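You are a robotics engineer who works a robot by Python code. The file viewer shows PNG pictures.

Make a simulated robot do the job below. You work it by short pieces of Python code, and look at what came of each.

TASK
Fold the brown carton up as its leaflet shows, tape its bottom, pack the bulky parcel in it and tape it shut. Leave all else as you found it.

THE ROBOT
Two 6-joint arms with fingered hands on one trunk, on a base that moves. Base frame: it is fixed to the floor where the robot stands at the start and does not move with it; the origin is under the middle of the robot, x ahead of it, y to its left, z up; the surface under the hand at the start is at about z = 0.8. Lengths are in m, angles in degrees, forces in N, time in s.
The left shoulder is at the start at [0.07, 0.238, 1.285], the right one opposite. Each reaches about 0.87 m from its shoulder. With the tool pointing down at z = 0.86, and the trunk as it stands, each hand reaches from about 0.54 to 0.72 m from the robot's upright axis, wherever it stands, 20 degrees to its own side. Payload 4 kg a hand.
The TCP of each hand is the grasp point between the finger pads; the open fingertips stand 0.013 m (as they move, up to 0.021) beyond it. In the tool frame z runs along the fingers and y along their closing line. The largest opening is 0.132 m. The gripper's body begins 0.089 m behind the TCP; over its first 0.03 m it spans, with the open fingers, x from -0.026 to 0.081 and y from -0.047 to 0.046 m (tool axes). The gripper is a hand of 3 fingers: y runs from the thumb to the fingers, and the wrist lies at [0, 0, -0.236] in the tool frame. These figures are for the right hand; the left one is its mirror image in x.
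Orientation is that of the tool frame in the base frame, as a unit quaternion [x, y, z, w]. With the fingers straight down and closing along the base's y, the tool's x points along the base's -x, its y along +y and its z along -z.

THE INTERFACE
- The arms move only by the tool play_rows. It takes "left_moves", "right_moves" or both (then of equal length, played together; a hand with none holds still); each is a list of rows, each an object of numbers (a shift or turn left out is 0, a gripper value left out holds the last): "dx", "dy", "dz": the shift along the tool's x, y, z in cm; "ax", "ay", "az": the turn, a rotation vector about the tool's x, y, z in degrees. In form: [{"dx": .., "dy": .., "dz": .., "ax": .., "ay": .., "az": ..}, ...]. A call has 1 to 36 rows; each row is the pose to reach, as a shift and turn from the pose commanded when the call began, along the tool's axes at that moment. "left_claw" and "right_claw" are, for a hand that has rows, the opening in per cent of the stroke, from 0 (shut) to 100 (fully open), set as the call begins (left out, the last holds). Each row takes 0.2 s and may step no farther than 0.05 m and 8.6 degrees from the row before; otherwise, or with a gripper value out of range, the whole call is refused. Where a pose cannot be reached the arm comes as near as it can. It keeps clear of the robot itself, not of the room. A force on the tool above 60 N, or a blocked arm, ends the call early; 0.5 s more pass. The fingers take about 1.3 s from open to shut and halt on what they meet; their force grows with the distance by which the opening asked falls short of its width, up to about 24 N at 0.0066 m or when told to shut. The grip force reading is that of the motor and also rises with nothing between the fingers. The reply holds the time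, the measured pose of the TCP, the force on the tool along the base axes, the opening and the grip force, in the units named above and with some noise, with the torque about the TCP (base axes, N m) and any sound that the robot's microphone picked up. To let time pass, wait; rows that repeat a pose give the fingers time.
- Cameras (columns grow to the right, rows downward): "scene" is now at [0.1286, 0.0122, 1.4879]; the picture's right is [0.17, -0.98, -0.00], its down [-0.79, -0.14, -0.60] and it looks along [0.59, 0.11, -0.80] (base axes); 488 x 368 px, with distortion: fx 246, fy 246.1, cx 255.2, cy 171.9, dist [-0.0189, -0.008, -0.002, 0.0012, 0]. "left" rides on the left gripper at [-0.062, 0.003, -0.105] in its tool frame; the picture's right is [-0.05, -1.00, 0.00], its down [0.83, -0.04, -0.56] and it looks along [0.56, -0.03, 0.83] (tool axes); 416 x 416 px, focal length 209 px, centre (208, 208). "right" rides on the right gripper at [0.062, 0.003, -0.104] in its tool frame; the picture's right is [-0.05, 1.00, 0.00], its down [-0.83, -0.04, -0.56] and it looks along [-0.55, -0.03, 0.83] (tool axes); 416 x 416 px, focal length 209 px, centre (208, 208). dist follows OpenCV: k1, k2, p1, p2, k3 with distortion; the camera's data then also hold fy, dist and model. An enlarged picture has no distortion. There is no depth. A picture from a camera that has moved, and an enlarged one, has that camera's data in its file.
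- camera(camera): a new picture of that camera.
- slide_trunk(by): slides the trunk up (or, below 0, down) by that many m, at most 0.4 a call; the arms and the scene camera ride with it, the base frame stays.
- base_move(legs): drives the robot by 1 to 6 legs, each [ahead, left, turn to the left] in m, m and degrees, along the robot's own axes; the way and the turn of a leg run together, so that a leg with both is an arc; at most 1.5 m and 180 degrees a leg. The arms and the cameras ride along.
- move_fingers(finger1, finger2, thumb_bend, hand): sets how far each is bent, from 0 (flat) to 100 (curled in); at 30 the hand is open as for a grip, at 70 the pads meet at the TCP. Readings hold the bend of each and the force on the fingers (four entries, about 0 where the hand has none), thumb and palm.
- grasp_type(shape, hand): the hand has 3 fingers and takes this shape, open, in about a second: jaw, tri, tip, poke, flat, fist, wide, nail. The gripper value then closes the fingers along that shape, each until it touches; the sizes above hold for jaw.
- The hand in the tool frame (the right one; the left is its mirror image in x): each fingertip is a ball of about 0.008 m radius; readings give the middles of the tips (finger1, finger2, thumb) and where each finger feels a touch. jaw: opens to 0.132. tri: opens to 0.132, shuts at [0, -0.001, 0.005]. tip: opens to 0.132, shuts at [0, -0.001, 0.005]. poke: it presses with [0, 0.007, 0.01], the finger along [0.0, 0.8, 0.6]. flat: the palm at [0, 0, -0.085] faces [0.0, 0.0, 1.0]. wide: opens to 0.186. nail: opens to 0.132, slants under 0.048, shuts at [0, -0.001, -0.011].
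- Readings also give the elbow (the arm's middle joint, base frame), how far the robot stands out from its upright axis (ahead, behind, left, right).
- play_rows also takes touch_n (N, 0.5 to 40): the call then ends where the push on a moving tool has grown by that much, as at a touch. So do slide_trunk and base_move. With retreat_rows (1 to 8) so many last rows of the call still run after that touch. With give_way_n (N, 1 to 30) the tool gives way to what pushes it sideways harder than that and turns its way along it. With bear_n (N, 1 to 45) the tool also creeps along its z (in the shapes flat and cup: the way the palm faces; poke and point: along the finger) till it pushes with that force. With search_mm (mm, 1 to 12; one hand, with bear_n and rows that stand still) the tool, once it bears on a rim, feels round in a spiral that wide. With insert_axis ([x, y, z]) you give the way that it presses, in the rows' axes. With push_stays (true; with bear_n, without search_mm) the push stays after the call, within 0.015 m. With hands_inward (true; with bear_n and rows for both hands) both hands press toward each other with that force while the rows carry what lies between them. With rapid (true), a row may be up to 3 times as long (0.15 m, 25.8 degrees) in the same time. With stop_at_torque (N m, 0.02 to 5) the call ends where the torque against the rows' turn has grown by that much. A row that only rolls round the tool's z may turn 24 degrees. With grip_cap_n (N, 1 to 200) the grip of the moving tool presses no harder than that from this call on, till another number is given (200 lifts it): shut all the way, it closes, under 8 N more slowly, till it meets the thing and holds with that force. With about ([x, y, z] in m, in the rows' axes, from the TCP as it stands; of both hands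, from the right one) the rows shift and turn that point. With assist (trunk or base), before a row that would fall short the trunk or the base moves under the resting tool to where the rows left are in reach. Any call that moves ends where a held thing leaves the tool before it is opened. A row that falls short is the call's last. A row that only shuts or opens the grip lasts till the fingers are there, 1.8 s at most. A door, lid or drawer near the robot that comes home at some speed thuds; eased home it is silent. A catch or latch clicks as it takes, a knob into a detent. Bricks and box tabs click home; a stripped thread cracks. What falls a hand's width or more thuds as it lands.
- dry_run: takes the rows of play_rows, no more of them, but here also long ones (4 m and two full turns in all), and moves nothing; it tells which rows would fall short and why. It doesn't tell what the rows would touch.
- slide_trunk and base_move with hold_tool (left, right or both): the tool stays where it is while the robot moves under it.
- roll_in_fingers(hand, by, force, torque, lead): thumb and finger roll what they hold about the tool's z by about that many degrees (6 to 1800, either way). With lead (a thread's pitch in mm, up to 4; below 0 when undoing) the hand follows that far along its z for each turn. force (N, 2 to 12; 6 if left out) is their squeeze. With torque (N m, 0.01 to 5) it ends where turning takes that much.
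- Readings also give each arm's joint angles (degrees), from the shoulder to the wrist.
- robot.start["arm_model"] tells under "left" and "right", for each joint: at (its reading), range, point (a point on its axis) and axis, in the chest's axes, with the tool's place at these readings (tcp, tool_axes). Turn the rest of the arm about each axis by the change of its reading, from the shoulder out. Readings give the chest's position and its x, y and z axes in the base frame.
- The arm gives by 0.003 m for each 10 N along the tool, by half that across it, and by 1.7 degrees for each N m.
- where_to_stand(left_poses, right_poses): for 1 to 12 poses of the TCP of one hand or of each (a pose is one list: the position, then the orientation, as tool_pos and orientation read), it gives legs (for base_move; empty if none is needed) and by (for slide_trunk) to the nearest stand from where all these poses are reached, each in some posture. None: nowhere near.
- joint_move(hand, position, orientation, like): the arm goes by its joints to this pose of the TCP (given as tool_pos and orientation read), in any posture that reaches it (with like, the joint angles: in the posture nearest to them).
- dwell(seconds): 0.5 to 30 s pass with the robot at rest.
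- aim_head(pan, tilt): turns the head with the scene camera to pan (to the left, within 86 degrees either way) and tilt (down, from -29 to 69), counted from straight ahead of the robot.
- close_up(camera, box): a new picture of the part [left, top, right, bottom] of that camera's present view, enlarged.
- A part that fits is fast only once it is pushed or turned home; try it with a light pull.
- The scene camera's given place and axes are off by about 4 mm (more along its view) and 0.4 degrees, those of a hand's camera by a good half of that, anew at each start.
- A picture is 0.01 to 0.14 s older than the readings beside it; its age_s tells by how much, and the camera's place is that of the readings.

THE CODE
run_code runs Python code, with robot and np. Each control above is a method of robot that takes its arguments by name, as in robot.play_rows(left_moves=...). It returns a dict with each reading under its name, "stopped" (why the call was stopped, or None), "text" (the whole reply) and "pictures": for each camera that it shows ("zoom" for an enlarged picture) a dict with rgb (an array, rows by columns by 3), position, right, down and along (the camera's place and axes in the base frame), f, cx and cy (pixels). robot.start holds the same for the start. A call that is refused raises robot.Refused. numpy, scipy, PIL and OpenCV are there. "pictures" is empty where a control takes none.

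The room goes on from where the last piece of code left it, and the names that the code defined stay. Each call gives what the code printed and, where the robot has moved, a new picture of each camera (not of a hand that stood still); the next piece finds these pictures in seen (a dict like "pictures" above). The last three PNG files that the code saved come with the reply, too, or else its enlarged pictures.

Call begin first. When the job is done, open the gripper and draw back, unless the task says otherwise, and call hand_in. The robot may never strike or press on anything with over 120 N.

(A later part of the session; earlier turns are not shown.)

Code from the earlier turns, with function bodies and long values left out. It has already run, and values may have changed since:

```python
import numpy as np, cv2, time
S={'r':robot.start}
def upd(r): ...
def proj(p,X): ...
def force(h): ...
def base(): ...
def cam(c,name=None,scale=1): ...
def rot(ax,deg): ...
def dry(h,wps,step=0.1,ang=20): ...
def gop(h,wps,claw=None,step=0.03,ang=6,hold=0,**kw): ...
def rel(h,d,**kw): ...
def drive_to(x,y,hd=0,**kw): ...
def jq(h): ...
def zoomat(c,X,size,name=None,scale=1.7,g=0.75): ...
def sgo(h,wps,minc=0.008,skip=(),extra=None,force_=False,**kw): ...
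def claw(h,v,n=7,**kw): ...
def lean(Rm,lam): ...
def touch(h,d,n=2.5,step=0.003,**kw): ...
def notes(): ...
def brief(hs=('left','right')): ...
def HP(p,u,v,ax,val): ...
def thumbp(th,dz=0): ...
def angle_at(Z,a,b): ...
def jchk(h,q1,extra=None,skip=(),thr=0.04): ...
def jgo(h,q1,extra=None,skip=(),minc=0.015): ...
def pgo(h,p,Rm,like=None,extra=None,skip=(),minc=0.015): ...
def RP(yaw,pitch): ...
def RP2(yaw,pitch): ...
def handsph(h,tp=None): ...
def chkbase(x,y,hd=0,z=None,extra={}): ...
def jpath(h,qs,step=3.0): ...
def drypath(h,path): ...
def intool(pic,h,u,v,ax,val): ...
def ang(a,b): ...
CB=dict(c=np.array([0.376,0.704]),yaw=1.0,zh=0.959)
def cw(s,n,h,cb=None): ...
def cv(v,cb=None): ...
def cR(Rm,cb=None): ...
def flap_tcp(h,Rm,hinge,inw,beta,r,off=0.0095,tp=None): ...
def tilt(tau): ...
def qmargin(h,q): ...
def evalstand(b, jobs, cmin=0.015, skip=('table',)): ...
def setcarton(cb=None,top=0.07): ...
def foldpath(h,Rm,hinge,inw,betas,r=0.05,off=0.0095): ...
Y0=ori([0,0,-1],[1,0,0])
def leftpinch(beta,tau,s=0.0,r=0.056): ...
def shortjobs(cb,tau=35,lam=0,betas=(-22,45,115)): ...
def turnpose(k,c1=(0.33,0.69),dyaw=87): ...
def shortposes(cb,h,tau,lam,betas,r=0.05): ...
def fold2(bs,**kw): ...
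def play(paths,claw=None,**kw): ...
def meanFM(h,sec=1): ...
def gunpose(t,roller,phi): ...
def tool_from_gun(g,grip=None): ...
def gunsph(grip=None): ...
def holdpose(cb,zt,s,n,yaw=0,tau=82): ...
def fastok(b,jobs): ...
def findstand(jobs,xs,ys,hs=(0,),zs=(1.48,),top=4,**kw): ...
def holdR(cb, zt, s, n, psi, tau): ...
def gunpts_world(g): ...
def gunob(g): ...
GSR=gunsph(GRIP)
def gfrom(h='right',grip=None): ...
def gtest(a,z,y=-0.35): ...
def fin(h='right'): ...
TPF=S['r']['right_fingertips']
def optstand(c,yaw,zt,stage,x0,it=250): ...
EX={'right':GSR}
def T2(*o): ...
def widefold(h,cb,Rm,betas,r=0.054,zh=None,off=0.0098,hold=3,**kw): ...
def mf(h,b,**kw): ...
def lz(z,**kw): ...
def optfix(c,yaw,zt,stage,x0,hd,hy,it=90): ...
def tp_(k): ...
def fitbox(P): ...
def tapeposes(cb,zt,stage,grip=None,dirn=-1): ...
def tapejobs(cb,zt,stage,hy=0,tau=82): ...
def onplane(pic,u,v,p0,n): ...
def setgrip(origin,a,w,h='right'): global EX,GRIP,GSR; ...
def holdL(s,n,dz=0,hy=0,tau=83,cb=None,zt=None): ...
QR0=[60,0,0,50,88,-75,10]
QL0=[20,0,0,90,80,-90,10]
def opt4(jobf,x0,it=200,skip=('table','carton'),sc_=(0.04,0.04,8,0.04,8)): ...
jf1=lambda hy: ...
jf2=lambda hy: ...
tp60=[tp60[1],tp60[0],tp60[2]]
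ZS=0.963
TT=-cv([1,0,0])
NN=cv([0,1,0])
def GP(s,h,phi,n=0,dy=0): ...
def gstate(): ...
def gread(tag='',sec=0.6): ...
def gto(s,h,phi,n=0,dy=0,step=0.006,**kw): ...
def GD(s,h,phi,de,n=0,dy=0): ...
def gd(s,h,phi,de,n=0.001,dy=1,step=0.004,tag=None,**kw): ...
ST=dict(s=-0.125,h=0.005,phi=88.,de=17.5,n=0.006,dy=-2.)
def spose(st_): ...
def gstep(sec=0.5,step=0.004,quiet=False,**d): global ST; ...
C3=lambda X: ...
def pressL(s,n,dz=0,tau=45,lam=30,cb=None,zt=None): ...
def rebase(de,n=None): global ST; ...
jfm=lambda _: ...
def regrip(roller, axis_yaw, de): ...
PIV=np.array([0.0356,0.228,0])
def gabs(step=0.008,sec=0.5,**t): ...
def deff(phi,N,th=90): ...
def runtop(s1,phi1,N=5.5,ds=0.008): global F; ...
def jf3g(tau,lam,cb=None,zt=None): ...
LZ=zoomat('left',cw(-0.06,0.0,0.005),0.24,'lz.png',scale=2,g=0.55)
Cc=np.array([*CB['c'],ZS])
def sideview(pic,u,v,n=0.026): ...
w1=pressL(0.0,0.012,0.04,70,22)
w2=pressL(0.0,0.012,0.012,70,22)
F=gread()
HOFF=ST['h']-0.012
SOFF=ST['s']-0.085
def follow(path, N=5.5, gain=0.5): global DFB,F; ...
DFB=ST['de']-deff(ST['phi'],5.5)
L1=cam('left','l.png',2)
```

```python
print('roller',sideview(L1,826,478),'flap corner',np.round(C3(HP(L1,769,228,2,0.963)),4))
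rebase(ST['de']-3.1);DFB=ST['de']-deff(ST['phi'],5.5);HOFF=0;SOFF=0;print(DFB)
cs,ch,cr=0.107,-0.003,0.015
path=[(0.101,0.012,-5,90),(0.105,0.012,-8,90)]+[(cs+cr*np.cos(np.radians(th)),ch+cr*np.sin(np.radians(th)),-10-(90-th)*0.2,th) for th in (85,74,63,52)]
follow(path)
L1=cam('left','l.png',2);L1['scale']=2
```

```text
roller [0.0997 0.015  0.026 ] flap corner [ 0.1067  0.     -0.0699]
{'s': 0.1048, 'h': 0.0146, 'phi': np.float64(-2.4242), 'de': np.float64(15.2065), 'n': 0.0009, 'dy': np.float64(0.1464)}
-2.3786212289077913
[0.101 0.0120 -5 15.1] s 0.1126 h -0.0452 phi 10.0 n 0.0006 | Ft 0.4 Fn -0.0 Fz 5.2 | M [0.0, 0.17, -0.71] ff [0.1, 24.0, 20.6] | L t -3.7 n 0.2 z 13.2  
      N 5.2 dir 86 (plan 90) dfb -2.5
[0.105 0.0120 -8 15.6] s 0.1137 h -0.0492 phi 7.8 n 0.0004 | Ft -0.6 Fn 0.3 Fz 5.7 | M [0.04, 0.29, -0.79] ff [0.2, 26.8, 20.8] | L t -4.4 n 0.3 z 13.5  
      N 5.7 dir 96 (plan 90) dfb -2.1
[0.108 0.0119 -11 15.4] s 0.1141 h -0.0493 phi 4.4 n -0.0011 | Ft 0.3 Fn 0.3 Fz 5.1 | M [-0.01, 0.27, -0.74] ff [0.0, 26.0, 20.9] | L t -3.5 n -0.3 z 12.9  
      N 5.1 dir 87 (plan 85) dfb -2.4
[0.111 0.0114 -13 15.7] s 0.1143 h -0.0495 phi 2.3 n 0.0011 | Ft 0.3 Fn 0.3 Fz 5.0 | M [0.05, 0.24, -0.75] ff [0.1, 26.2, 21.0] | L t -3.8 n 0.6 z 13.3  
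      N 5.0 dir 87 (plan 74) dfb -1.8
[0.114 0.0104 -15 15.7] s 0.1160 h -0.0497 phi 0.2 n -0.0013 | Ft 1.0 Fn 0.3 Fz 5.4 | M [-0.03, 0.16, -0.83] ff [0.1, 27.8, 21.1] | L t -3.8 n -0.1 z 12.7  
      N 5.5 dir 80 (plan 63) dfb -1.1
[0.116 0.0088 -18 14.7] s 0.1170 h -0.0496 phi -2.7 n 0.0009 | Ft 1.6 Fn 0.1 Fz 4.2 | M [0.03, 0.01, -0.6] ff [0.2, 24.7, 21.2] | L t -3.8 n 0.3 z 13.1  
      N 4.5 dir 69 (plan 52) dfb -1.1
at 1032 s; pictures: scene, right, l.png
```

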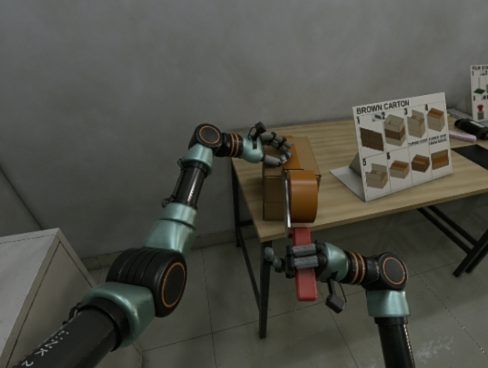

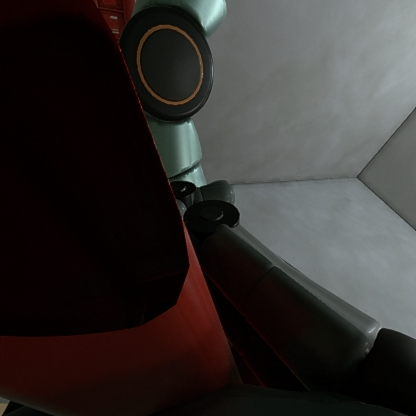

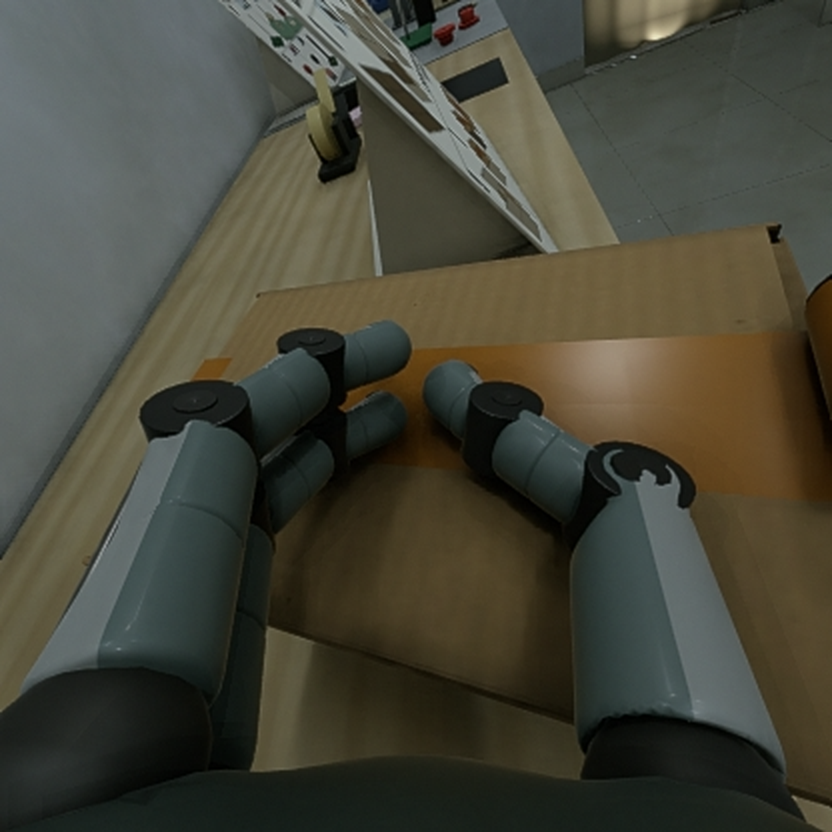

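```python
cs=0.111
def corner(ths,ph0=-10,slope=0.19):
    global cs
    for th in ths:
        follow([(cs+cr*np.cos(np.radians(th)),ch+cr*np.sin(np.radians(th)),min(ST['phi'],ph0-(90-th)*slope),th)])
        if np.hypot(F[0],F[2])>2.5:
            m=np.degrees(np.arctan2(F[2],F[0]));cs+=float(np.clip(0.5*cr*(np.cos(np.radians(th))-np.cos(np.radians(m))),-0.001,0.001))
        else: print('contact weak');break
corner([58,47,36,26,16,6],ph0=-14,slope=0.16);print(cs)
Zr=zoomat('scene',cw(-0.11,0,-0.02),0.3,'z.png',scale=2)
```

```text
[0.119 0.0097 -19 17.1] s 0.1191 h -0.0570 phi -2.2 n -0.0005 | Ft 4.0 Fn 0.0 Fz 4.6 | M [0.02, 0.0, -0.77] ff [0.1, 29.3, 21.3] | L t -3.8 n 0.7 z 12.8  
      N 6.1 dir 49 (plan 58) dfb 0.3
[0.120 0.0080 -21 15.2] s 0.1201 h -0.0568 phi -5.0 n -0.0001 | Ft 4.0 Fn 0.2 Fz 3.2 | M [-0.06, -0.07, -0.43] ff [0.2, 24.9, 21.2] | L t -3.7 n 0.0 z 13.0  
      N 5.1 dir 39 (plan 47) dfb -0.5
[0.121 0.0058 -23 14.3] s 0.1178 h -0.0555 phi -7.5 n 0.0013 | Ft 1.9 Fn -0.2 Fz 3.3 | M [-0.07, -0.1, -0.41] ff [0.1, 21.9, 21.4] | L t -3.7 n 0.0 z 12.8  
      N 3.9 dir 60 (plan 36) dfb 0.0
[0.124 0.0036 -24 14.3] s 0.1179 h -0.0567 phi -9.3 n 0.0000 | Ft 3.3 Fn -0.0 Fz 2.2 | M [-0.09, -0.16, -0.38] ff [0.1, 21.1, 21.3] | L t -3.3 n 0.4 z 13.3  
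      N 4.0 dir 34 (plan 26) dfb 1.7
[0.125 0.0011 -26 13.6] heard: rip s 0.1198 h -0.0604 phi -10.7 n -0.0019 | Ft 6.0 Fn -0.1 Fz 1.1 | M [-0.1, -0.46, -0.13] ff [0.3, 18.5, 21.2] | L t -3.3 n 0.4 z 12.7  
      N 6.1 dir 11 (plan 16) dfb 2.9
[0.126 -0.0014 -27 11.2] s 0.1191 h -0.0550 phi -14.0 n -0.0029 | Ft 5.7 Fn -0.0 Fz -0.5 | M [-0.21, -0.52, 0.14] ff [0.2, 13.6, 22.4] | L t -2.9 n 0.3 z 12.9  
      N 5.7 dir -5 (plan 6) dfb 2.5
0.11062839796160084
at 1042 s; pictures: scene, right, z.png
```

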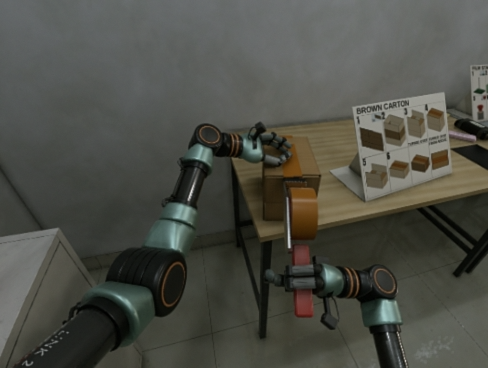

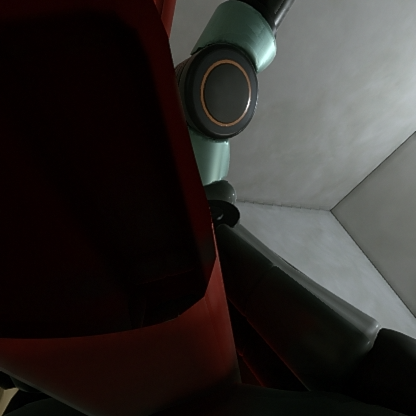

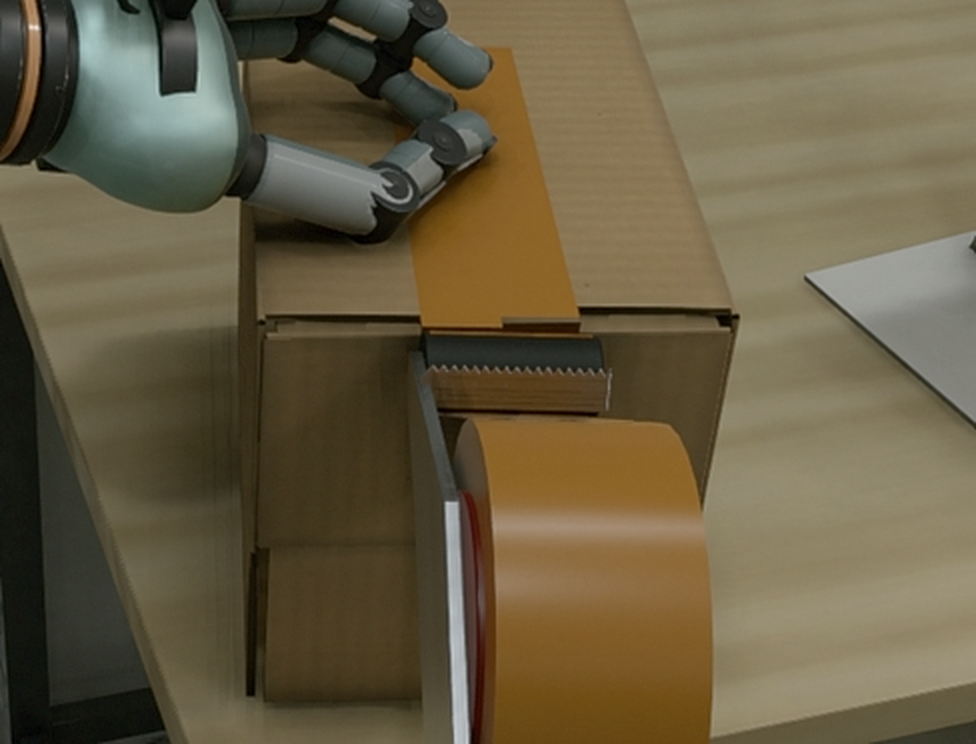

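```python
def rundown(h1,N=5.5,dh=0.005):
    global F
    while ST['h']>h1+1e-4:
        F=gstep(h=max(-dh,h1-ST['h']),s=float(np.clip(0.00035*(F[0]-N),-0.0015,0.0015)),n=float(np.clip(0.003-ST['n'],-0.001,0.001)))
        if F[0]>14: raise RuntimeError('force')
rundown(-0.043)
Zr=zoomat('scene',cw(-0.11,0,-0.03),0.3,'z.png',scale=2);print(jq('right'))
```

```text
[0.126 -0.0064 -27 11.2] s 0.1200 h -0.0596 phi -14.1 n -0.0007 | Ft 3.3 Fn -0.1 Fz 0.3 | M [-0.19, -0.41, 0.09] ff [0.3, 13.4, 22.5] | L t -2.5 n 0.3 z 12.6  
[0.125 -0.0114 -27 11.2] s 0.1190 h -0.0641 phi -14.4 n -0.0014 | Ft 3.7 Fn -0.3 Fz 0.2 | M [-0.19, -0.38, 0.02] ff [0.3, 14.4, 22.6] | L t -2.4 n 0.7 z 12.7  
[0.124 -0.0164 -27 11.2] heard: rip s 0.1188 h -0.0685 phi -14.4 n -0.0021 | Ft 5.0 Fn -0.7 Fz 0.4 | M [-0.13, -0.38, -0.0] ff [0.4, 14.9, 22.4] | L t -2.9 n 0.5 z 12.9  
[0.124 -0.0214 -27 11.2] s 0.1188 h -0.0759 phi -14.4 n -0.0023 | Ft 5.3 Fn 0.2 Fz 0.3 | M [-0.13, -0.45, -0.0] ff [0.2, 14.7, 23.3] | L t -2.1 n -0.0 z 12.8  
[0.124 -0.0264 -27 11.2] s 0.1196 h -0.0800 phi -14.4 n -0.0006 | Ft 4.5 Fn -0.5 Fz 0.4 | M [-0.17, -0.37, 0.02] ff [0.2, 14.1, 23.3] | L t -2.6 n 0.5 z 12.6  
[0.124 -0.0314 -27 11.2] s 0.1191 h -0.0850 phi -14.4 n -0.0024 | Ft 4.5 Fn 0.1 Fz 0.1 | M [-0.09, -0.38, -0.01] ff [0.3, 14.5, 23.3] | L t -2.8 n 0.1 z 12.8  
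[0.123 -0.0364 -27 11.2] heard: rip s 0.1191 h -0.0904 phi -14.4 n -0.0015 | Ft 4.8 Fn -0.4 Fz 0.4 | M [-0.14, -0.46, -0.03] ff [0.4, 14.9, 22.8] | L t -2.0 n 0.7 z 13.1  
[0.123 -0.0414 -27 11.2] s 0.1180 h -0.0935 phi -14.4 n -0.0016 | Ft 5.9 Fn 0.0 Fz -0.1 | M [-0.12, -0.46, -0.08] ff [0.3, 16.0, 23.0] | L t -1.9 n -0.0 z 13.0  
[0.123 -0.0430 -27 11.2] s 0.1184 h -0.0957 phi -14.5 n -0.0036 | Ft 5.3 Fn 0.0 Fz 0.3 | M [-0.12, -0.43, -0.1] ff [0.4, 15.6, 23.8] | L t -2.7 n -0.1 z 12.9  
[  1.    2.1   0.   99.  109.4 -92.5 -99.6]
at 1054 s; pictures: scene, right, z.png
```

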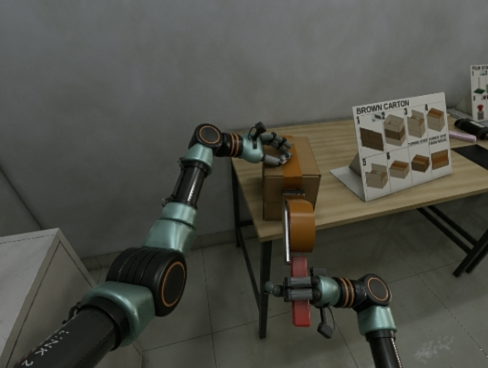

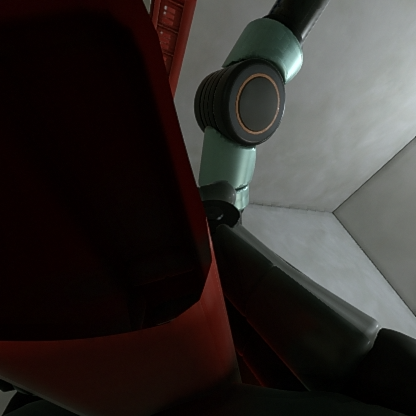

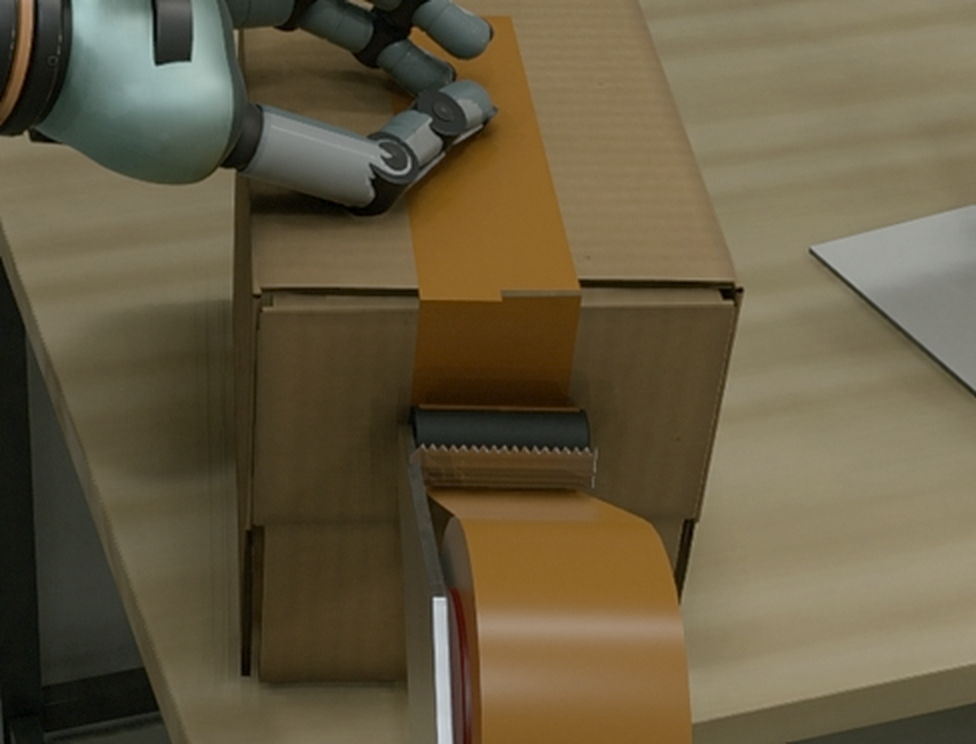

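```python
F=gstep(de=-4);F=gstep(de=-4);F=gstep(de=-2,s=0.004)
Zr=zoomat('scene',cw(-0.11,0,-0.03),0.3,'z0.png',scale=2)
F=gstep(s=0.006,h=-0.004)
for ph in (-15,-3,7,15): F=gabs(phi=ph,step=0.006)
for k in range(14):
    F=gstep(s=-0.002,de=-0.8 if F[0]>1 else 0)
    if F[0]>6.5 or 'snap' in str(notes()): break
Zr=zoomat('scene',cw(-0.11,0,-0.03),0.3,'z.png',scale=2)
```

```text
[0.123 -0.0430 -27 7.2] s 0.1182 h -0.0808 phi -18.0 n -0.0006 | Ft 1.8 Fn -0.0 Fz -0.2 | M [-0.23, -0.33, 0.3] ff [0.8, 9.5, 23.7] | L t -2.1 n 0.8 z 13.5  
[0.123 -0.0430 -27 3.2] s 0.1190 h -0.0629 phi -22.5 n 0.0006 | Ft 0.1 Fn 0.5 Fz -0.3 | M [-0.23, -0.24, 0.38] ff [1.5, 6.9, 23.9] | L t -2.3 n 0.4 z 13.1  
[0.127 -0.0430 -27 1.2] s 0.1251 h -0.0566 phi -24.4 n 0.0017 | Ft -0.2 Fn -0.3 Fz 0.2 | M [-0.27, -0.25, 0.35] ff [1.5, 6.9, 24.0] | L t -1.6 n 0.9 z 13.3  
[0.133 -0.0470 -27 1.2] s 0.1329 h -0.0596 phi -24.4 n 0.0020 | Ft 0.6 Fn 0.1 Fz -0.1 | M [-0.23, -0.29, 0.35] ff [1.5, 6.7, 23.9] | L t -0.9 n 1.1 z 13.6  
[0.133 -0.0470 -15 1.2] s 0.1336 h -0.0587 phi -12.2 n 0.0022 | Ft -0.2 Fn -0.1 Fz -0.1 | M [-0.29, -0.21, 0.4] ff [2.3, 5.5, 24.2] | L t -1.6 n -0.0 z 13.9  
[0.133 -0.0470 -3 1.2] s 0.1364 h -0.0597 phi 0.1 n 0.0023 | Ft -0.4 Fn -0.0 Fz -0.3 | M [-0.25, -0.15, 0.46] ff [3.8, 4.3, 24.6] | L t -1.0 n 0.9 z 13.5  
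[0.133 -0.0470 7 1.2] s 0.1359 h -0.0607 phi 9.9 n 0.0019 | Ft 0.2 Fn 0.3 Fz 0.2 | M [-0.29, -0.11, 0.45] ff [4.4, 4.0, 24.8] | L t -1.8 n 0.1 z 13.5  
[0.133 -0.0470 15 1.2] s 0.1361 h -0.0592 phi 17.9 n 0.0020 | Ft 0.0 Fn 0.3 Fz -0.6 | M [-0.3, -0.11, 0.44] ff [5.1, 3.6, 25.0] | L t -1.3 n 0.1 z 13.2  
[0.131 -0.0470 15 1.2] s 0.1344 h -0.0591 phi 17.9 n 0.0021 | Ft 0.6 Fn -0.1 Fz -0.1 | M [-0.27, -0.11, 0.51] ff [5.6, 3.3, 25.0] | L t -0.8 n 0.0 z 13.5  
[0.129 -0.0470 15 1.2] s 0.1324 h -0.0589 phi 18.0 n 0.0013 | Ft 1.6 Fn -0.2 Fz -0.0 | M [-0.27, -0.21, 0.57] ff [7.4, 2.6, 25.3] | L t -0.7 n 1.0 z 13.5  
[0.127 -0.0470 15 0.4] s 0.1288 h -0.0572 phi 17.4 n 0.0003 | Ft 2.2 Fn -0.1 Fz -0.0 | M [-0.33, -0.28, 0.67] ff [10.9, 1.5, 25.4] | L t -1.7 n 0.5 z 13.2  
[0.125 -0.0470 15 -0.4] s 0.1268 h -0.0559 phi 16.9 n 0.0002 | Ft 3.2 Fn -0.2 Fz 0.2 | M [-0.3, -0.4, 0.75] ff [13.7, 1.0, 25.3] | L t -1.6 n 0.3 z 13.1  
[0.123 -0.0470 15 -1.2] s 0.1256 h -0.0543 phi 16.5 n -0.0000 | Ft 4.3 Fn -0.3 Fz 0.3 | M [-0.29, -0.53, 0.87] ff [16.6, 0.6, 25.4] | L t -2.3 n 0.1 z 12.7  
[0.121 -0.0470 15 -2.0] s 0.1216 h -0.0506 phi 15.6 n -0.0001 | Ft 4.7 Fn -0.3 Fz 0.4 | M [-0.25, -0.61, 0.88] ff [19.4, 0.3, 24.6] | L t -1.4 n 0.4 z 12.9  
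[0.119 -0.0470 15 -2.8] s 0.1204 h -0.0495 phi 15.1 n -0.0014 | Ft 5.9 Fn -0.3 Fz 0.8 | M [-0.25, -0.75, 1.04] ff [23.2, 0.2, 24.5] | L t -2.6 n 0.1 z 13.3  
[0.117 -0.0470 15 -3.6] s 0.1153 h -0.0476 phi 14.7 n -0.0006 | Ft 8.0 Fn -0.3 Fz 0.8 | M [-0.26, -0.9, 1.23] ff [28.2, 0.0, 24.7] | L t -2.7 n 0.1 z 12.9
at 1081 s; pictures: scene, right, z0.png, z.png
```

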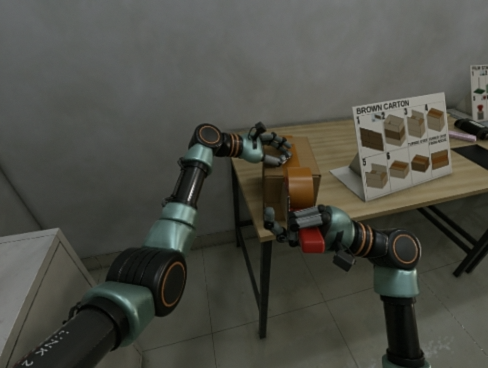

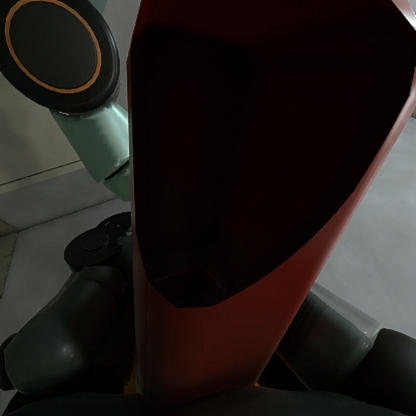

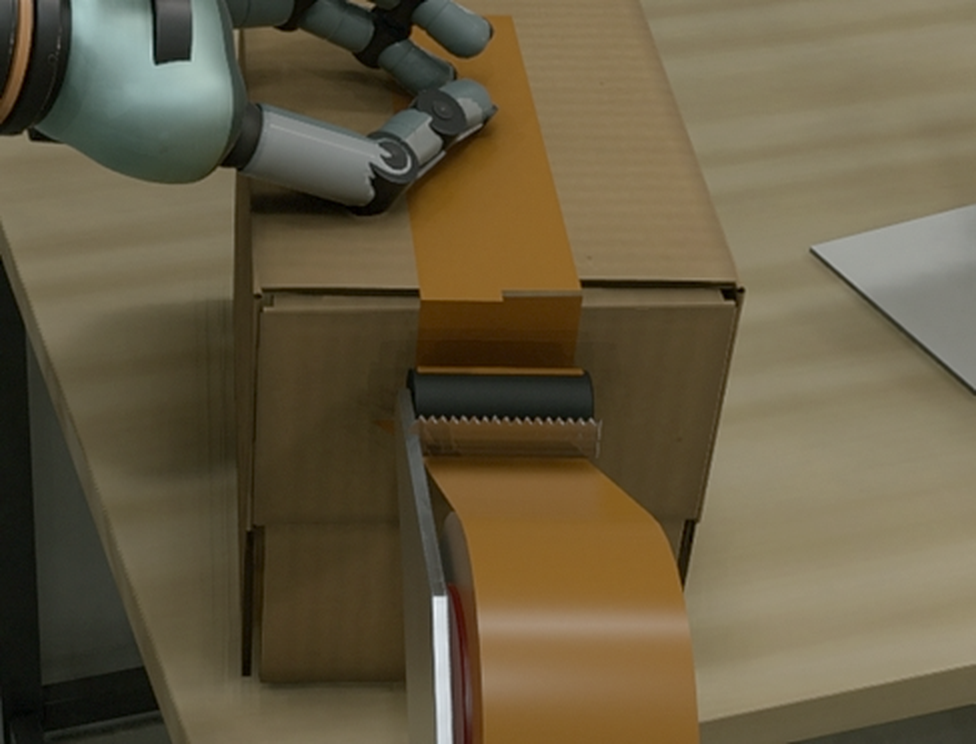

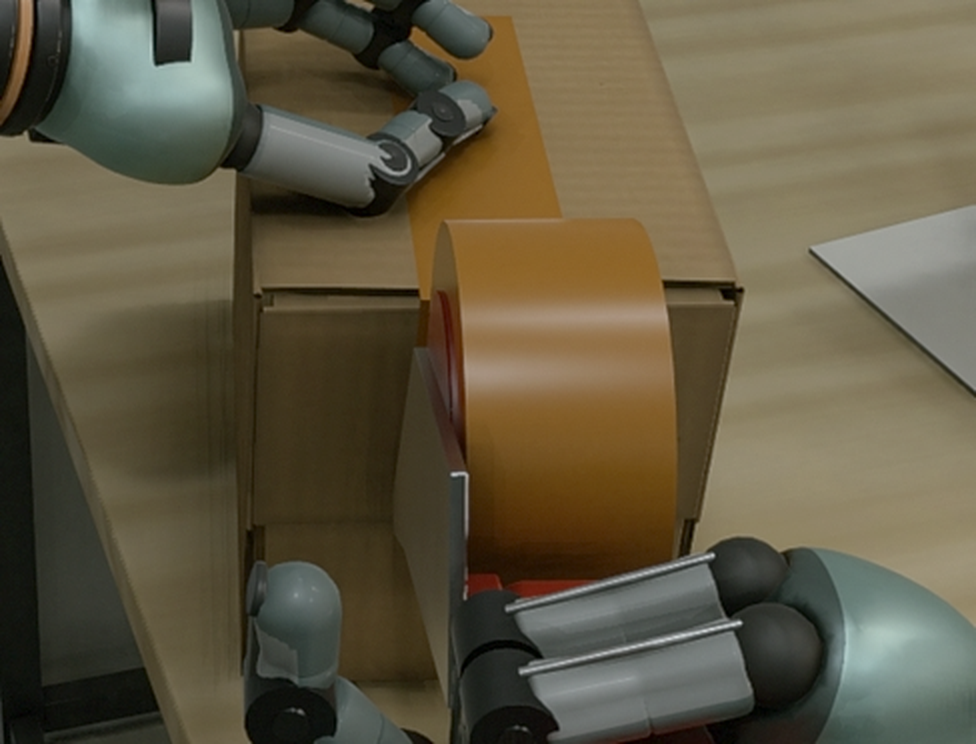

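```python
print('plate front',np.round(C3(onplane(Zr,393,528,Cc+TT*0.125,TT)),4),'wall top',np.round(C3(onplane(Zr,340,306,Cc+TT*0.111,TT)),4),'crease',np.round(C3(onplane(Zr,340,525,Cc+TT*0.111,TT)),4))
F=gstep(s=0.005,de=1);F=gstep(s=0.005,h=0.008)
for ph in (22,29): F=gabs(phi=ph,step=0.005)
Zr=zoomat('scene',cw(-0.11,0,-0.03),0.3,'z.png',scale=2)
```

```text
plate front [ 0.125  -0.0829  0.0271] wall top [ 0.111  -0.0073  0.0462] crease [ 0.111  -0.0945  0.0422]
[0.122 -0.0470 15 -2.6] s 0.1203 h -0.0489 phi 14.7 n -0.0005 | Ft 2.6 Fn -0.4 Fz -0.4 | M [-0.3, -0.37, 0.71] ff [21.8, 0.1, 24.7] | L t -1.6 n 0.4 z 13.3  
[0.127 -0.0390 15 -2.6] s 0.1230 h -0.0375 phi 14.1 n 0.0014 | Ft 0.0 Fn 0.3 Fz -0.1 | M [-0.22, -0.09, 0.42] ff [18.2, 0.2, 24.5] | L t -1.6 n 0.5 z 13.5  
[0.127 -0.0390 22 -2.6] s 0.1223 h -0.0400 phi 21.2 n 0.0024 | Ft -0.2 Fn 0.1 Fz -0.0 | M [-0.26, -0.03, 0.41] ff [18.2, 0.2, 24.7] | L t -1.1 n 0.0 z 13.1  
[0.127 -0.0390 29 -2.6] s 0.1204 h -0.0398 phi 28.2 n 0.0011 | Ft 0.1 Fn 0.3 Fz -0.0 | M [-0.28, 0.01, 0.41] ff [18.2, 0.2, 24.9] | L t -0.9 n 0.2 z 13.3
at 1087 s; pictures: scene, right, z.png
```

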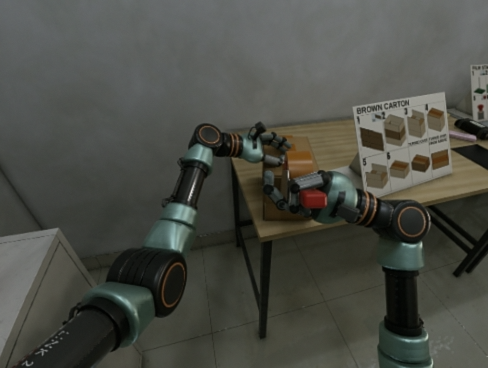

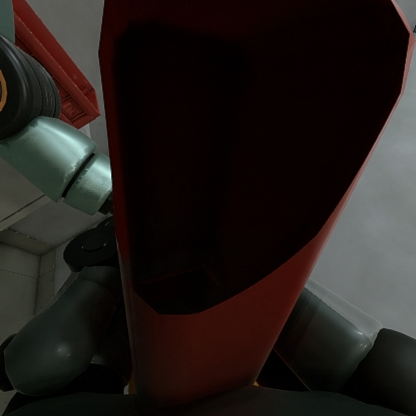

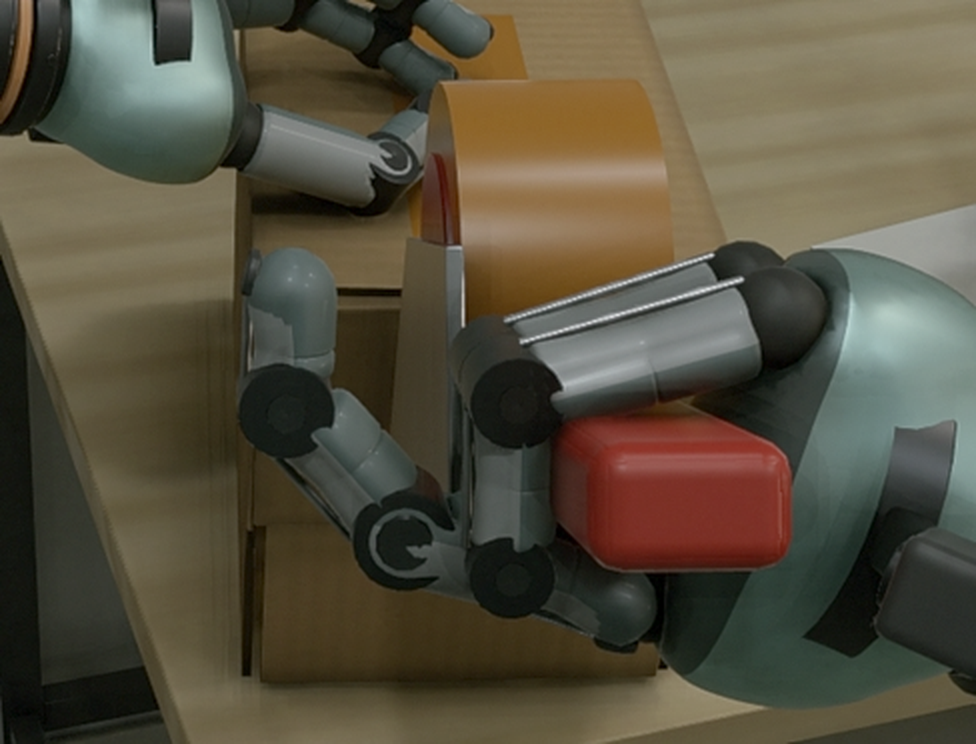

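```python
def fitde(pic,obs):
    g=gfrom();pv=g[0]+g[1].apply(PIV);w=g[1].apply([0,0,1]);best=[]
    for de in np.arange(-25,25,0.25):
        Rg=rot(w,de)*g[1];o=pv-Rg.apply(PIV)
        e=np.array([proj(pic,o+Rg.apply(pt))[0]*pic['scale']-uv for pt,uv in obs]);best.append((np.sum(e[:,1]**2),de,e.round(0).tolist()))
    return min(best)
r_=fitde(Zr,[((0.0754,0.0739,-0.0296),(408,238)),((0.0754,0.18,-0.0296),(448,246))]);print(r_)
rebase(r_[1])
```

```text
(np.float64(7.149026774197228), np.float64(-5.0), [[3.0, -2.0], [12.0, 2.0]])
{'s': 0.1333, 'h': -0.0554, 'phi': np.float64(33.2317), 'de': np.float64(-5.0), 'n': 0.0046, 'dy': np.float64(0.3892)}
at 1087 s; pictures: none, as the robot has not moved
```

```python
print(dry('right',[spose({**ST,'phi':60,'h':-0.066})]).split('\n')[0])
F=gabs(h=-0.066,s=0.135,phi=38,step=0.005)
HEARD=[]
def gs(**d):
    global F
    import io,contextlib
    buf=io.StringIO()
    with contextlib.redirect_stdout(buf): F=gstep(**d)
    print(buf.getvalue(),end='');return 'snap' in buf.getvalue()
cut=False
for k in range(4):
    cut=gs(phi=4)
    if cut or F[0]>2: break
if not cut:
    for k in range(14):
        cut=gs(s=-0.002,de=-0.5 if F[0]>0.8 else 0)
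        if cut or F[0]>4.5: break
print(cut)
Zr=zoomat('scene',cw(-0.11,0,-0.03),0.3,'z.png',scale=2)
```

```text
every row is in reach
[0.135 -0.0660 38 -5.0] s 0.1224 h -0.0503 phi 32.8 n 0.0011 | Ft -0.2 Fn -0.2 Fz -0.7 | M [-0.24, -0.0, 0.37] ff [18.1, 0.1, 25.0] | L t -0.9 n 0.4 z 13.3  
[0.135 -0.0660 42 -5.0] s 0.1209 h -0.0511 phi 36.8 n 0.0009 | Ft 0.3 Fn 0.5 Fz -0.1 | M [-0.23, 0.08, 0.38] ff [18.1, 0.1, 25.2] | L t -0.7 n 0.1 z 13.7  
[0.135 -0.0660 46 -5.0] s 0.1200 h -0.0529 phi 40.8 n 0.0017 | Ft -0.4 Fn -0.1 Fz -0.4 | M [-0.21, 0.03, 0.33] ff [18.1, 0.1, 25.4] | L t -0.6 n 0.3 z 13.4  
[0.135 -0.0660 50 -5.0] s 0.1186 h -0.0526 phi 44.9 n 0.0013 | Ft 0.3 Fn 0.2 Fz -0.3 | M [-0.21, 0.11, 0.3] ff [17.8, 0.1, 25.2] | L t -0.8 n 0.5 z 13.4  
[0.135 -0.0660 54 -5.0] s 0.1197 h -0.0549 phi 48.9 n 0.0014 | Ft 3.1 Fn 0.0 Fz 3.1 | M [-0.23, -0.16, 0.52] ff [18.9, 0.1, 25.4] | L t -1.0 n 0.5 z 12.8  
[0.133 -0.0660 54 -5.5] s 0.1186 h -0.0534 phi 49.2 n 0.0013 | Ft 4.7 Fn 0.3 Fz 3.6 | M [-0.26, -0.23, 0.61] ff [20.2, 0.1, 25.3] | L t -1.8 n -0.0 z 12.6  
False
at 1098 s; pictures: scene, right, z.png
```

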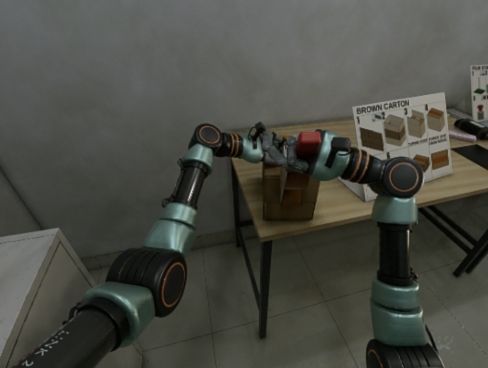

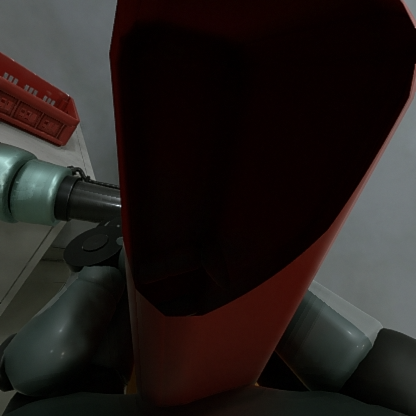

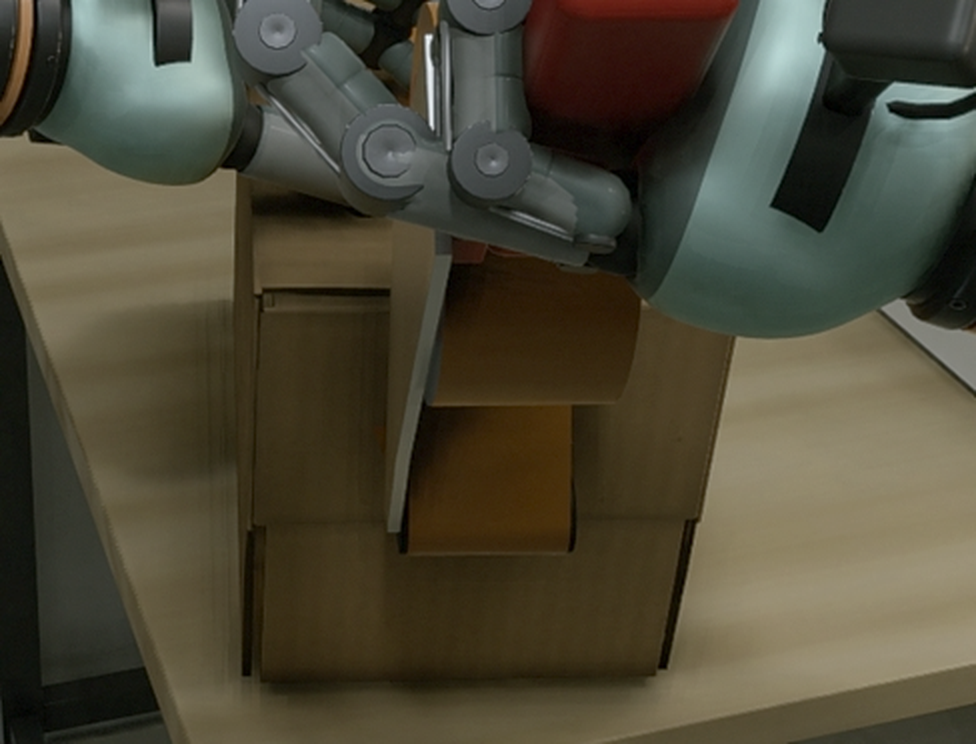

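```python
gs(s=0.006,de=0.5);gs(h=0.018)
for k in range(16):
    cut=gs(s=-0.002,de=-0.5 if F[0]>0.8 else 0)
    if cut or F[0]>5.5: break
print(cut)
Zr=zoomat('scene',cw(-0.11,0,-0.03),0.3,'z.png',scale=2)
```

```text
[0.139 -0.0660 54 -5.0] s 0.1206 h -0.0551 phi 48.6 n 0.0021 | Ft 0.2 Fn 0.0 Fz -0.3 | M [-0.17, 0.16, 0.31] ff [17.9, 0.2, 25.5] | L t -1.1 n -0.2 z 13.5  
[0.139 -0.0480 54 -5.0] s 0.1222 h -0.0377 phi 49.0 n 0.0015 | Ft -0.4 Fn 0.0 Fz -0.6 | M [-0.19, 0.13, 0.31] ff [17.7, 0.3, 25.5] | L t -1.6 n 0.1 z 13.8  
[0.137 -0.0480 54 -5.0] s 0.1205 h -0.0358 phi 49.0 n 0.0031 | Ft 0.2 Fn 0.1 Fz -0.2 | M [-0.2, 0.12, 0.31] ff [17.7, 0.2, 25.7] | L t -0.5 n 0.7 z 13.9  
[0.135 -0.0480 54 -5.0] s 0.1193 h -0.0366 phi 49.0 n 0.0003 | Ft -0.1 Fn 0.2 Fz 0.4 | M [-0.21, 0.1, 0.31] ff [17.7, 0.2, 25.6] | L t -0.9 n 0.5 z 13.7  
[0.133 -0.0480 54 -5.0] s 0.1156 h -0.0375 phi 48.9 n 0.0023 | Ft -0.0 Fn 0.5 Fz 0.3 | M [-0.24, 0.1, 0.32] ff [17.7, 0.2, 25.7] | L t -1.3 n -0.5 z 13.2  
[0.131 -0.0480 54 -5.0] s 0.1161 h -0.0385 phi 49.1 n 0.0036 | Ft 0.5 Fn 0.2 Fz 0.1 | M [-0.22, 0.01, 0.4] ff [19.0, 0.1, 25.8] | L t -0.5 n 0.2 z 13.4  
[0.129 -0.0480 54 -5.0] s 0.1142 h -0.0373 phi 49.2 n 0.0022 | Ft 1.5 Fn 0.1 Fz 0.7 | M [-0.24, 0.01, 0.53] ff [20.5, 0.0, 25.7] | L t -0.6 n 0.5 z 12.8  
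[0.127 -0.0480 54 -5.5] heard: snap s 0.1102 h -0.0363 phi 48.8 n 0.0003 | Ft 3.1 Fn 0.4 Fz 1.1 | M [-0.3, -0.13, 0.78] ff [23.6, 0.1, 25.8] | L t -1.5 n 0.5 z 12.8  
True
at 1108 s; pictures: scene, right, z.png
```

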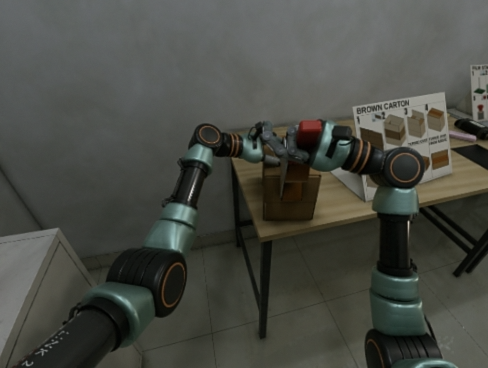

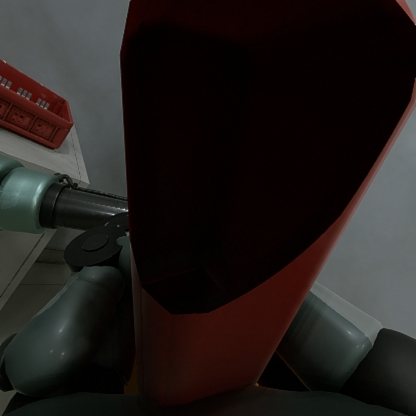

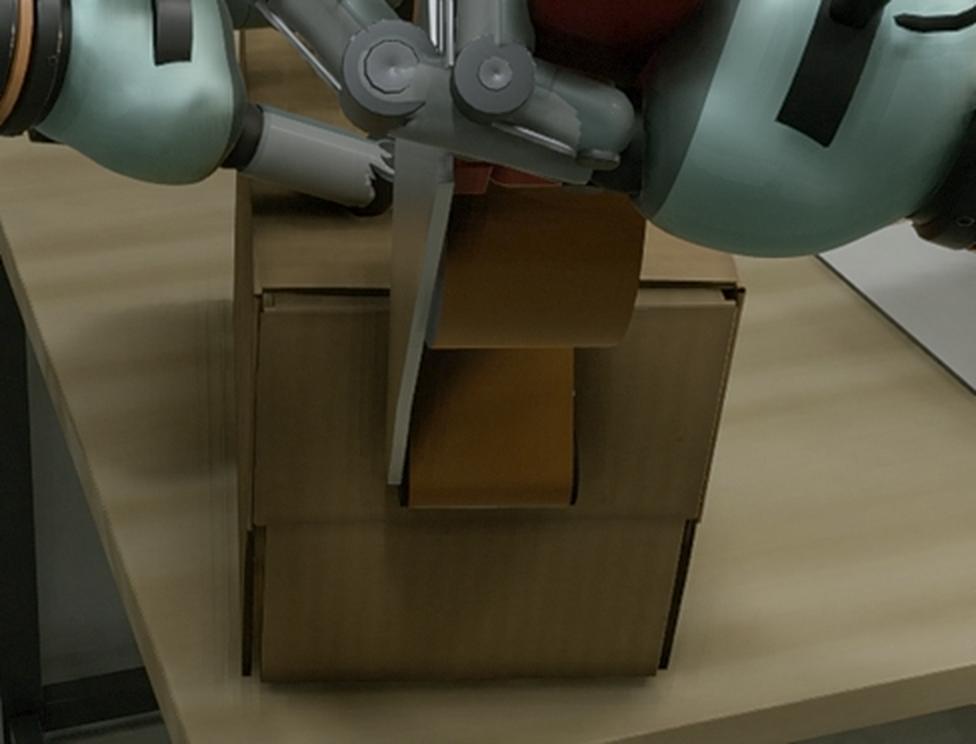

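```python
gs(s=0.012,de=0.5);gs(s=0.02,step=0.008);gs(h=0.11,step=0.015)
rel('left',[0,0,0.03],step=0.005)
sgo('left',[(np.array([0.33,0.93,1.07]),lean(tilt(-60)*Y0,20))],skip=('carton',),step=0.02,claw=100)
Zr=zoomat('scene',cw(-0.06,0,-0.03),0.34,'z.png',scale=2)
LZ=zoomat('left',cw(0,0.0,0.0),0.32,'lz.png',scale=2,g=0.55)
```

```text
[0.139 -0.0480 54 -5.0] s 0.1223 h -0.0378 phi 48.9 n 0.0021 | Ft 0.1 Fn 0.2 Fz 0.1 | M [-0.19, 0.1, 0.33] ff [18.2, 0.3, 25.9] | L t -0.5 n 0.3 z 13.5  
[0.159 -0.0480 54 -5.0] s 0.1417 h -0.0360 phi 48.9 n 0.0018 | Ft -0.3 Fn 0.2 Fz -0.2 | M [-0.23, 0.08, 0.3] ff [18.2, 0.2, 25.9] | L t -0.8 n -0.3 z 13.8  
[0.159 0.0620 54 -5.0] s 0.1444 h 0.0736 phi 48.8 n 0.0048 | Ft 0.1 Fn -0.3 Fz -0.3 | M [-0.2, 0.1, 0.32] ff [18.2, 0.2, 26.2] | L t -0.5 n 0.2 z 13.7
at 1118 s; pictures: scene, right, left, z.png, lz.png
```

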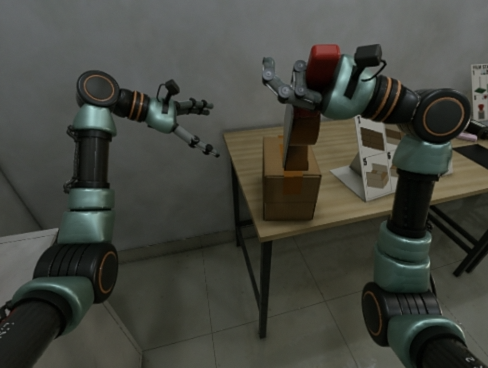

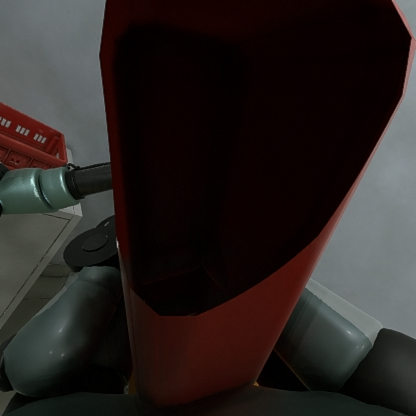

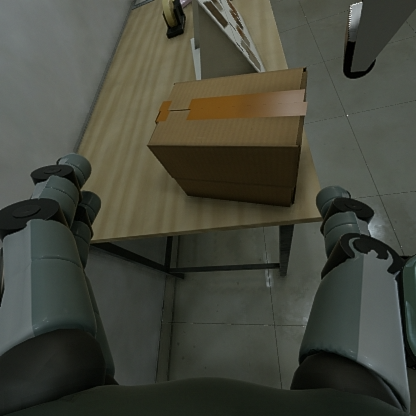

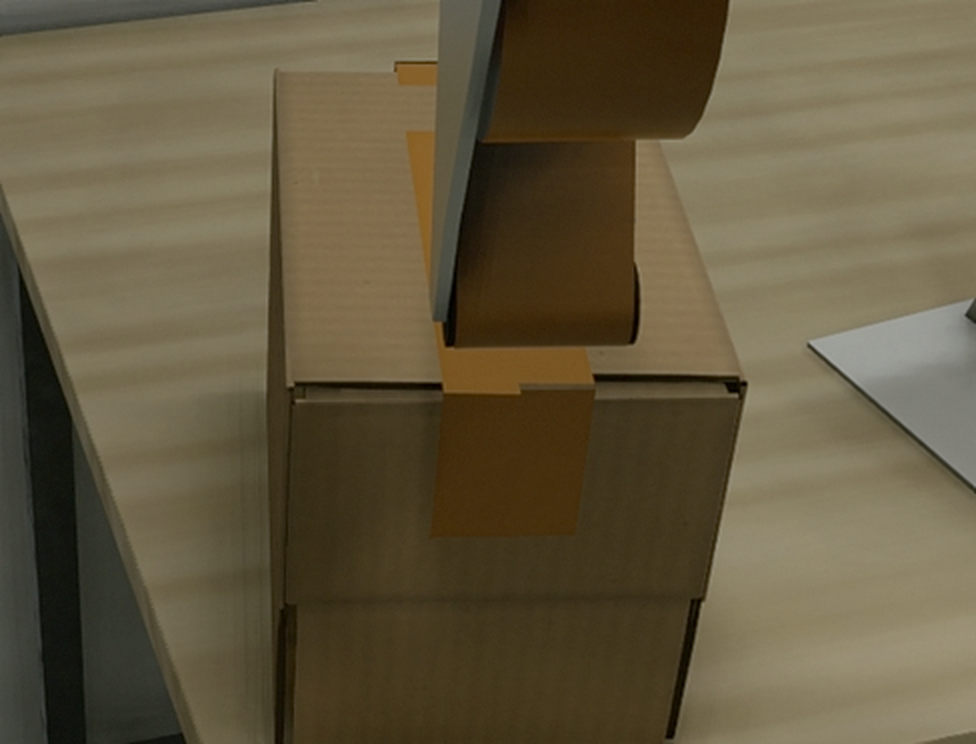

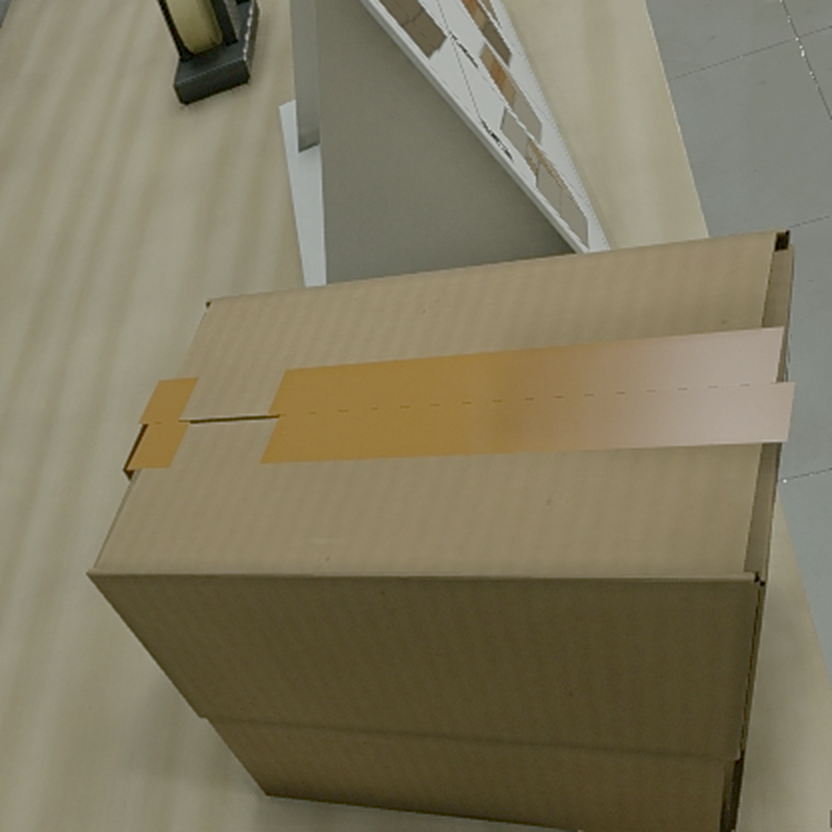

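```python
FAR=[(-0.15,0.04,80,0),(-0.145,-0.048,84,3),(-0.123,-0.048,84,20),(-0.123,-0.008,66,19),(-0.085,0.012,58,10)]
def jfar(hy,sh=-0.04): return [('right',[tool_from_gun(GD(*x)) for x in FAR],QR0,TPF,GSR),('left',[holdL(sh,-0.02,0,hy)],QL0,tp60,None)]
for x0 in ([-0.22,0.8,-2,1.33,-6],[-0.26,0.73,7,1.32,0]): opt4(jfar,x0)
```

```text
score 13.1 [-0.262, 0.793, 0.664, 1.315, -7.313] [[[57, 2, 0, 47, 87, -58, 0], [26, -3, 0, 93, 78, -58, 3]], [[48, -9, 0, 25, 73, -102, -18], [48, -9, 0, 25, 73, -102, -18]]]
score 13.3 [-0.282, 0.75, 5.105, 1.308, -0.162] [[[58, 3, 0, 47, 86, -54, 1], [27, -3, 0, 93, 75, -54, 5]], [[49, -9, 0, 26, 74, -100, -17], [49, -9, 0, 26, 74, -100, -17]]]
at 1118 s; pictures: none, as the robot has not moved
```

```python
b=base();print(chkbase(b[0],b[1],b[2],1.315,extra=EX))
upd(robot.slide_trunk(by=1.315-S['r']['chest position'][2]))
gop('right',[tool_from_gun(GD(0.0,0.2,62,0,-0.02))],step=0.02,ang=4);print(notes())
print(chkbase(-0.265,0.785,1,extra=EX))
drive_to(-0.265,0.785,1);print(base(),S['r']['stopped'])
upd(robot.aim_head(pan=0,tilt=42))
sgo('right',[tool_from_gun(GD(-0.15,0.05,80,-2))],extra=GSR,step=0.02,ang=4)
sgo('left',[(np.array([0.38,0.90,1.08]),rot([0,0,1],18)*tilt(-108)*Y0)],claw=100)
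g=gfrom()
LZ=zoomat('left',g[0]+g[1].apply([0.03,0.08,-0.02]),0.27,'lz.png',scale=2,g=0.6)
Z=zoomat('scene',g[0]+g[1].apply([0.02,0.07,0]),0.36,'z.png',scale=2,g=0.6);gread()
```

```text
{'right:carton': 0.049}
[]
{}
[-0.25332761  0.79021052  0.9       ] None
 s -0.1577 h 0.0515 phi 78.1 n 0.0009 | Ft 0.1 Fn 0.4 Fz 0.1 | M [-0.14, 0.26, 0.11] ff [14.8, 0.3, 25.9] | L t -0.2 n -0.1 z 0.2
at 1134 s; pictures: scene, right, left, lz.png, z.png
```

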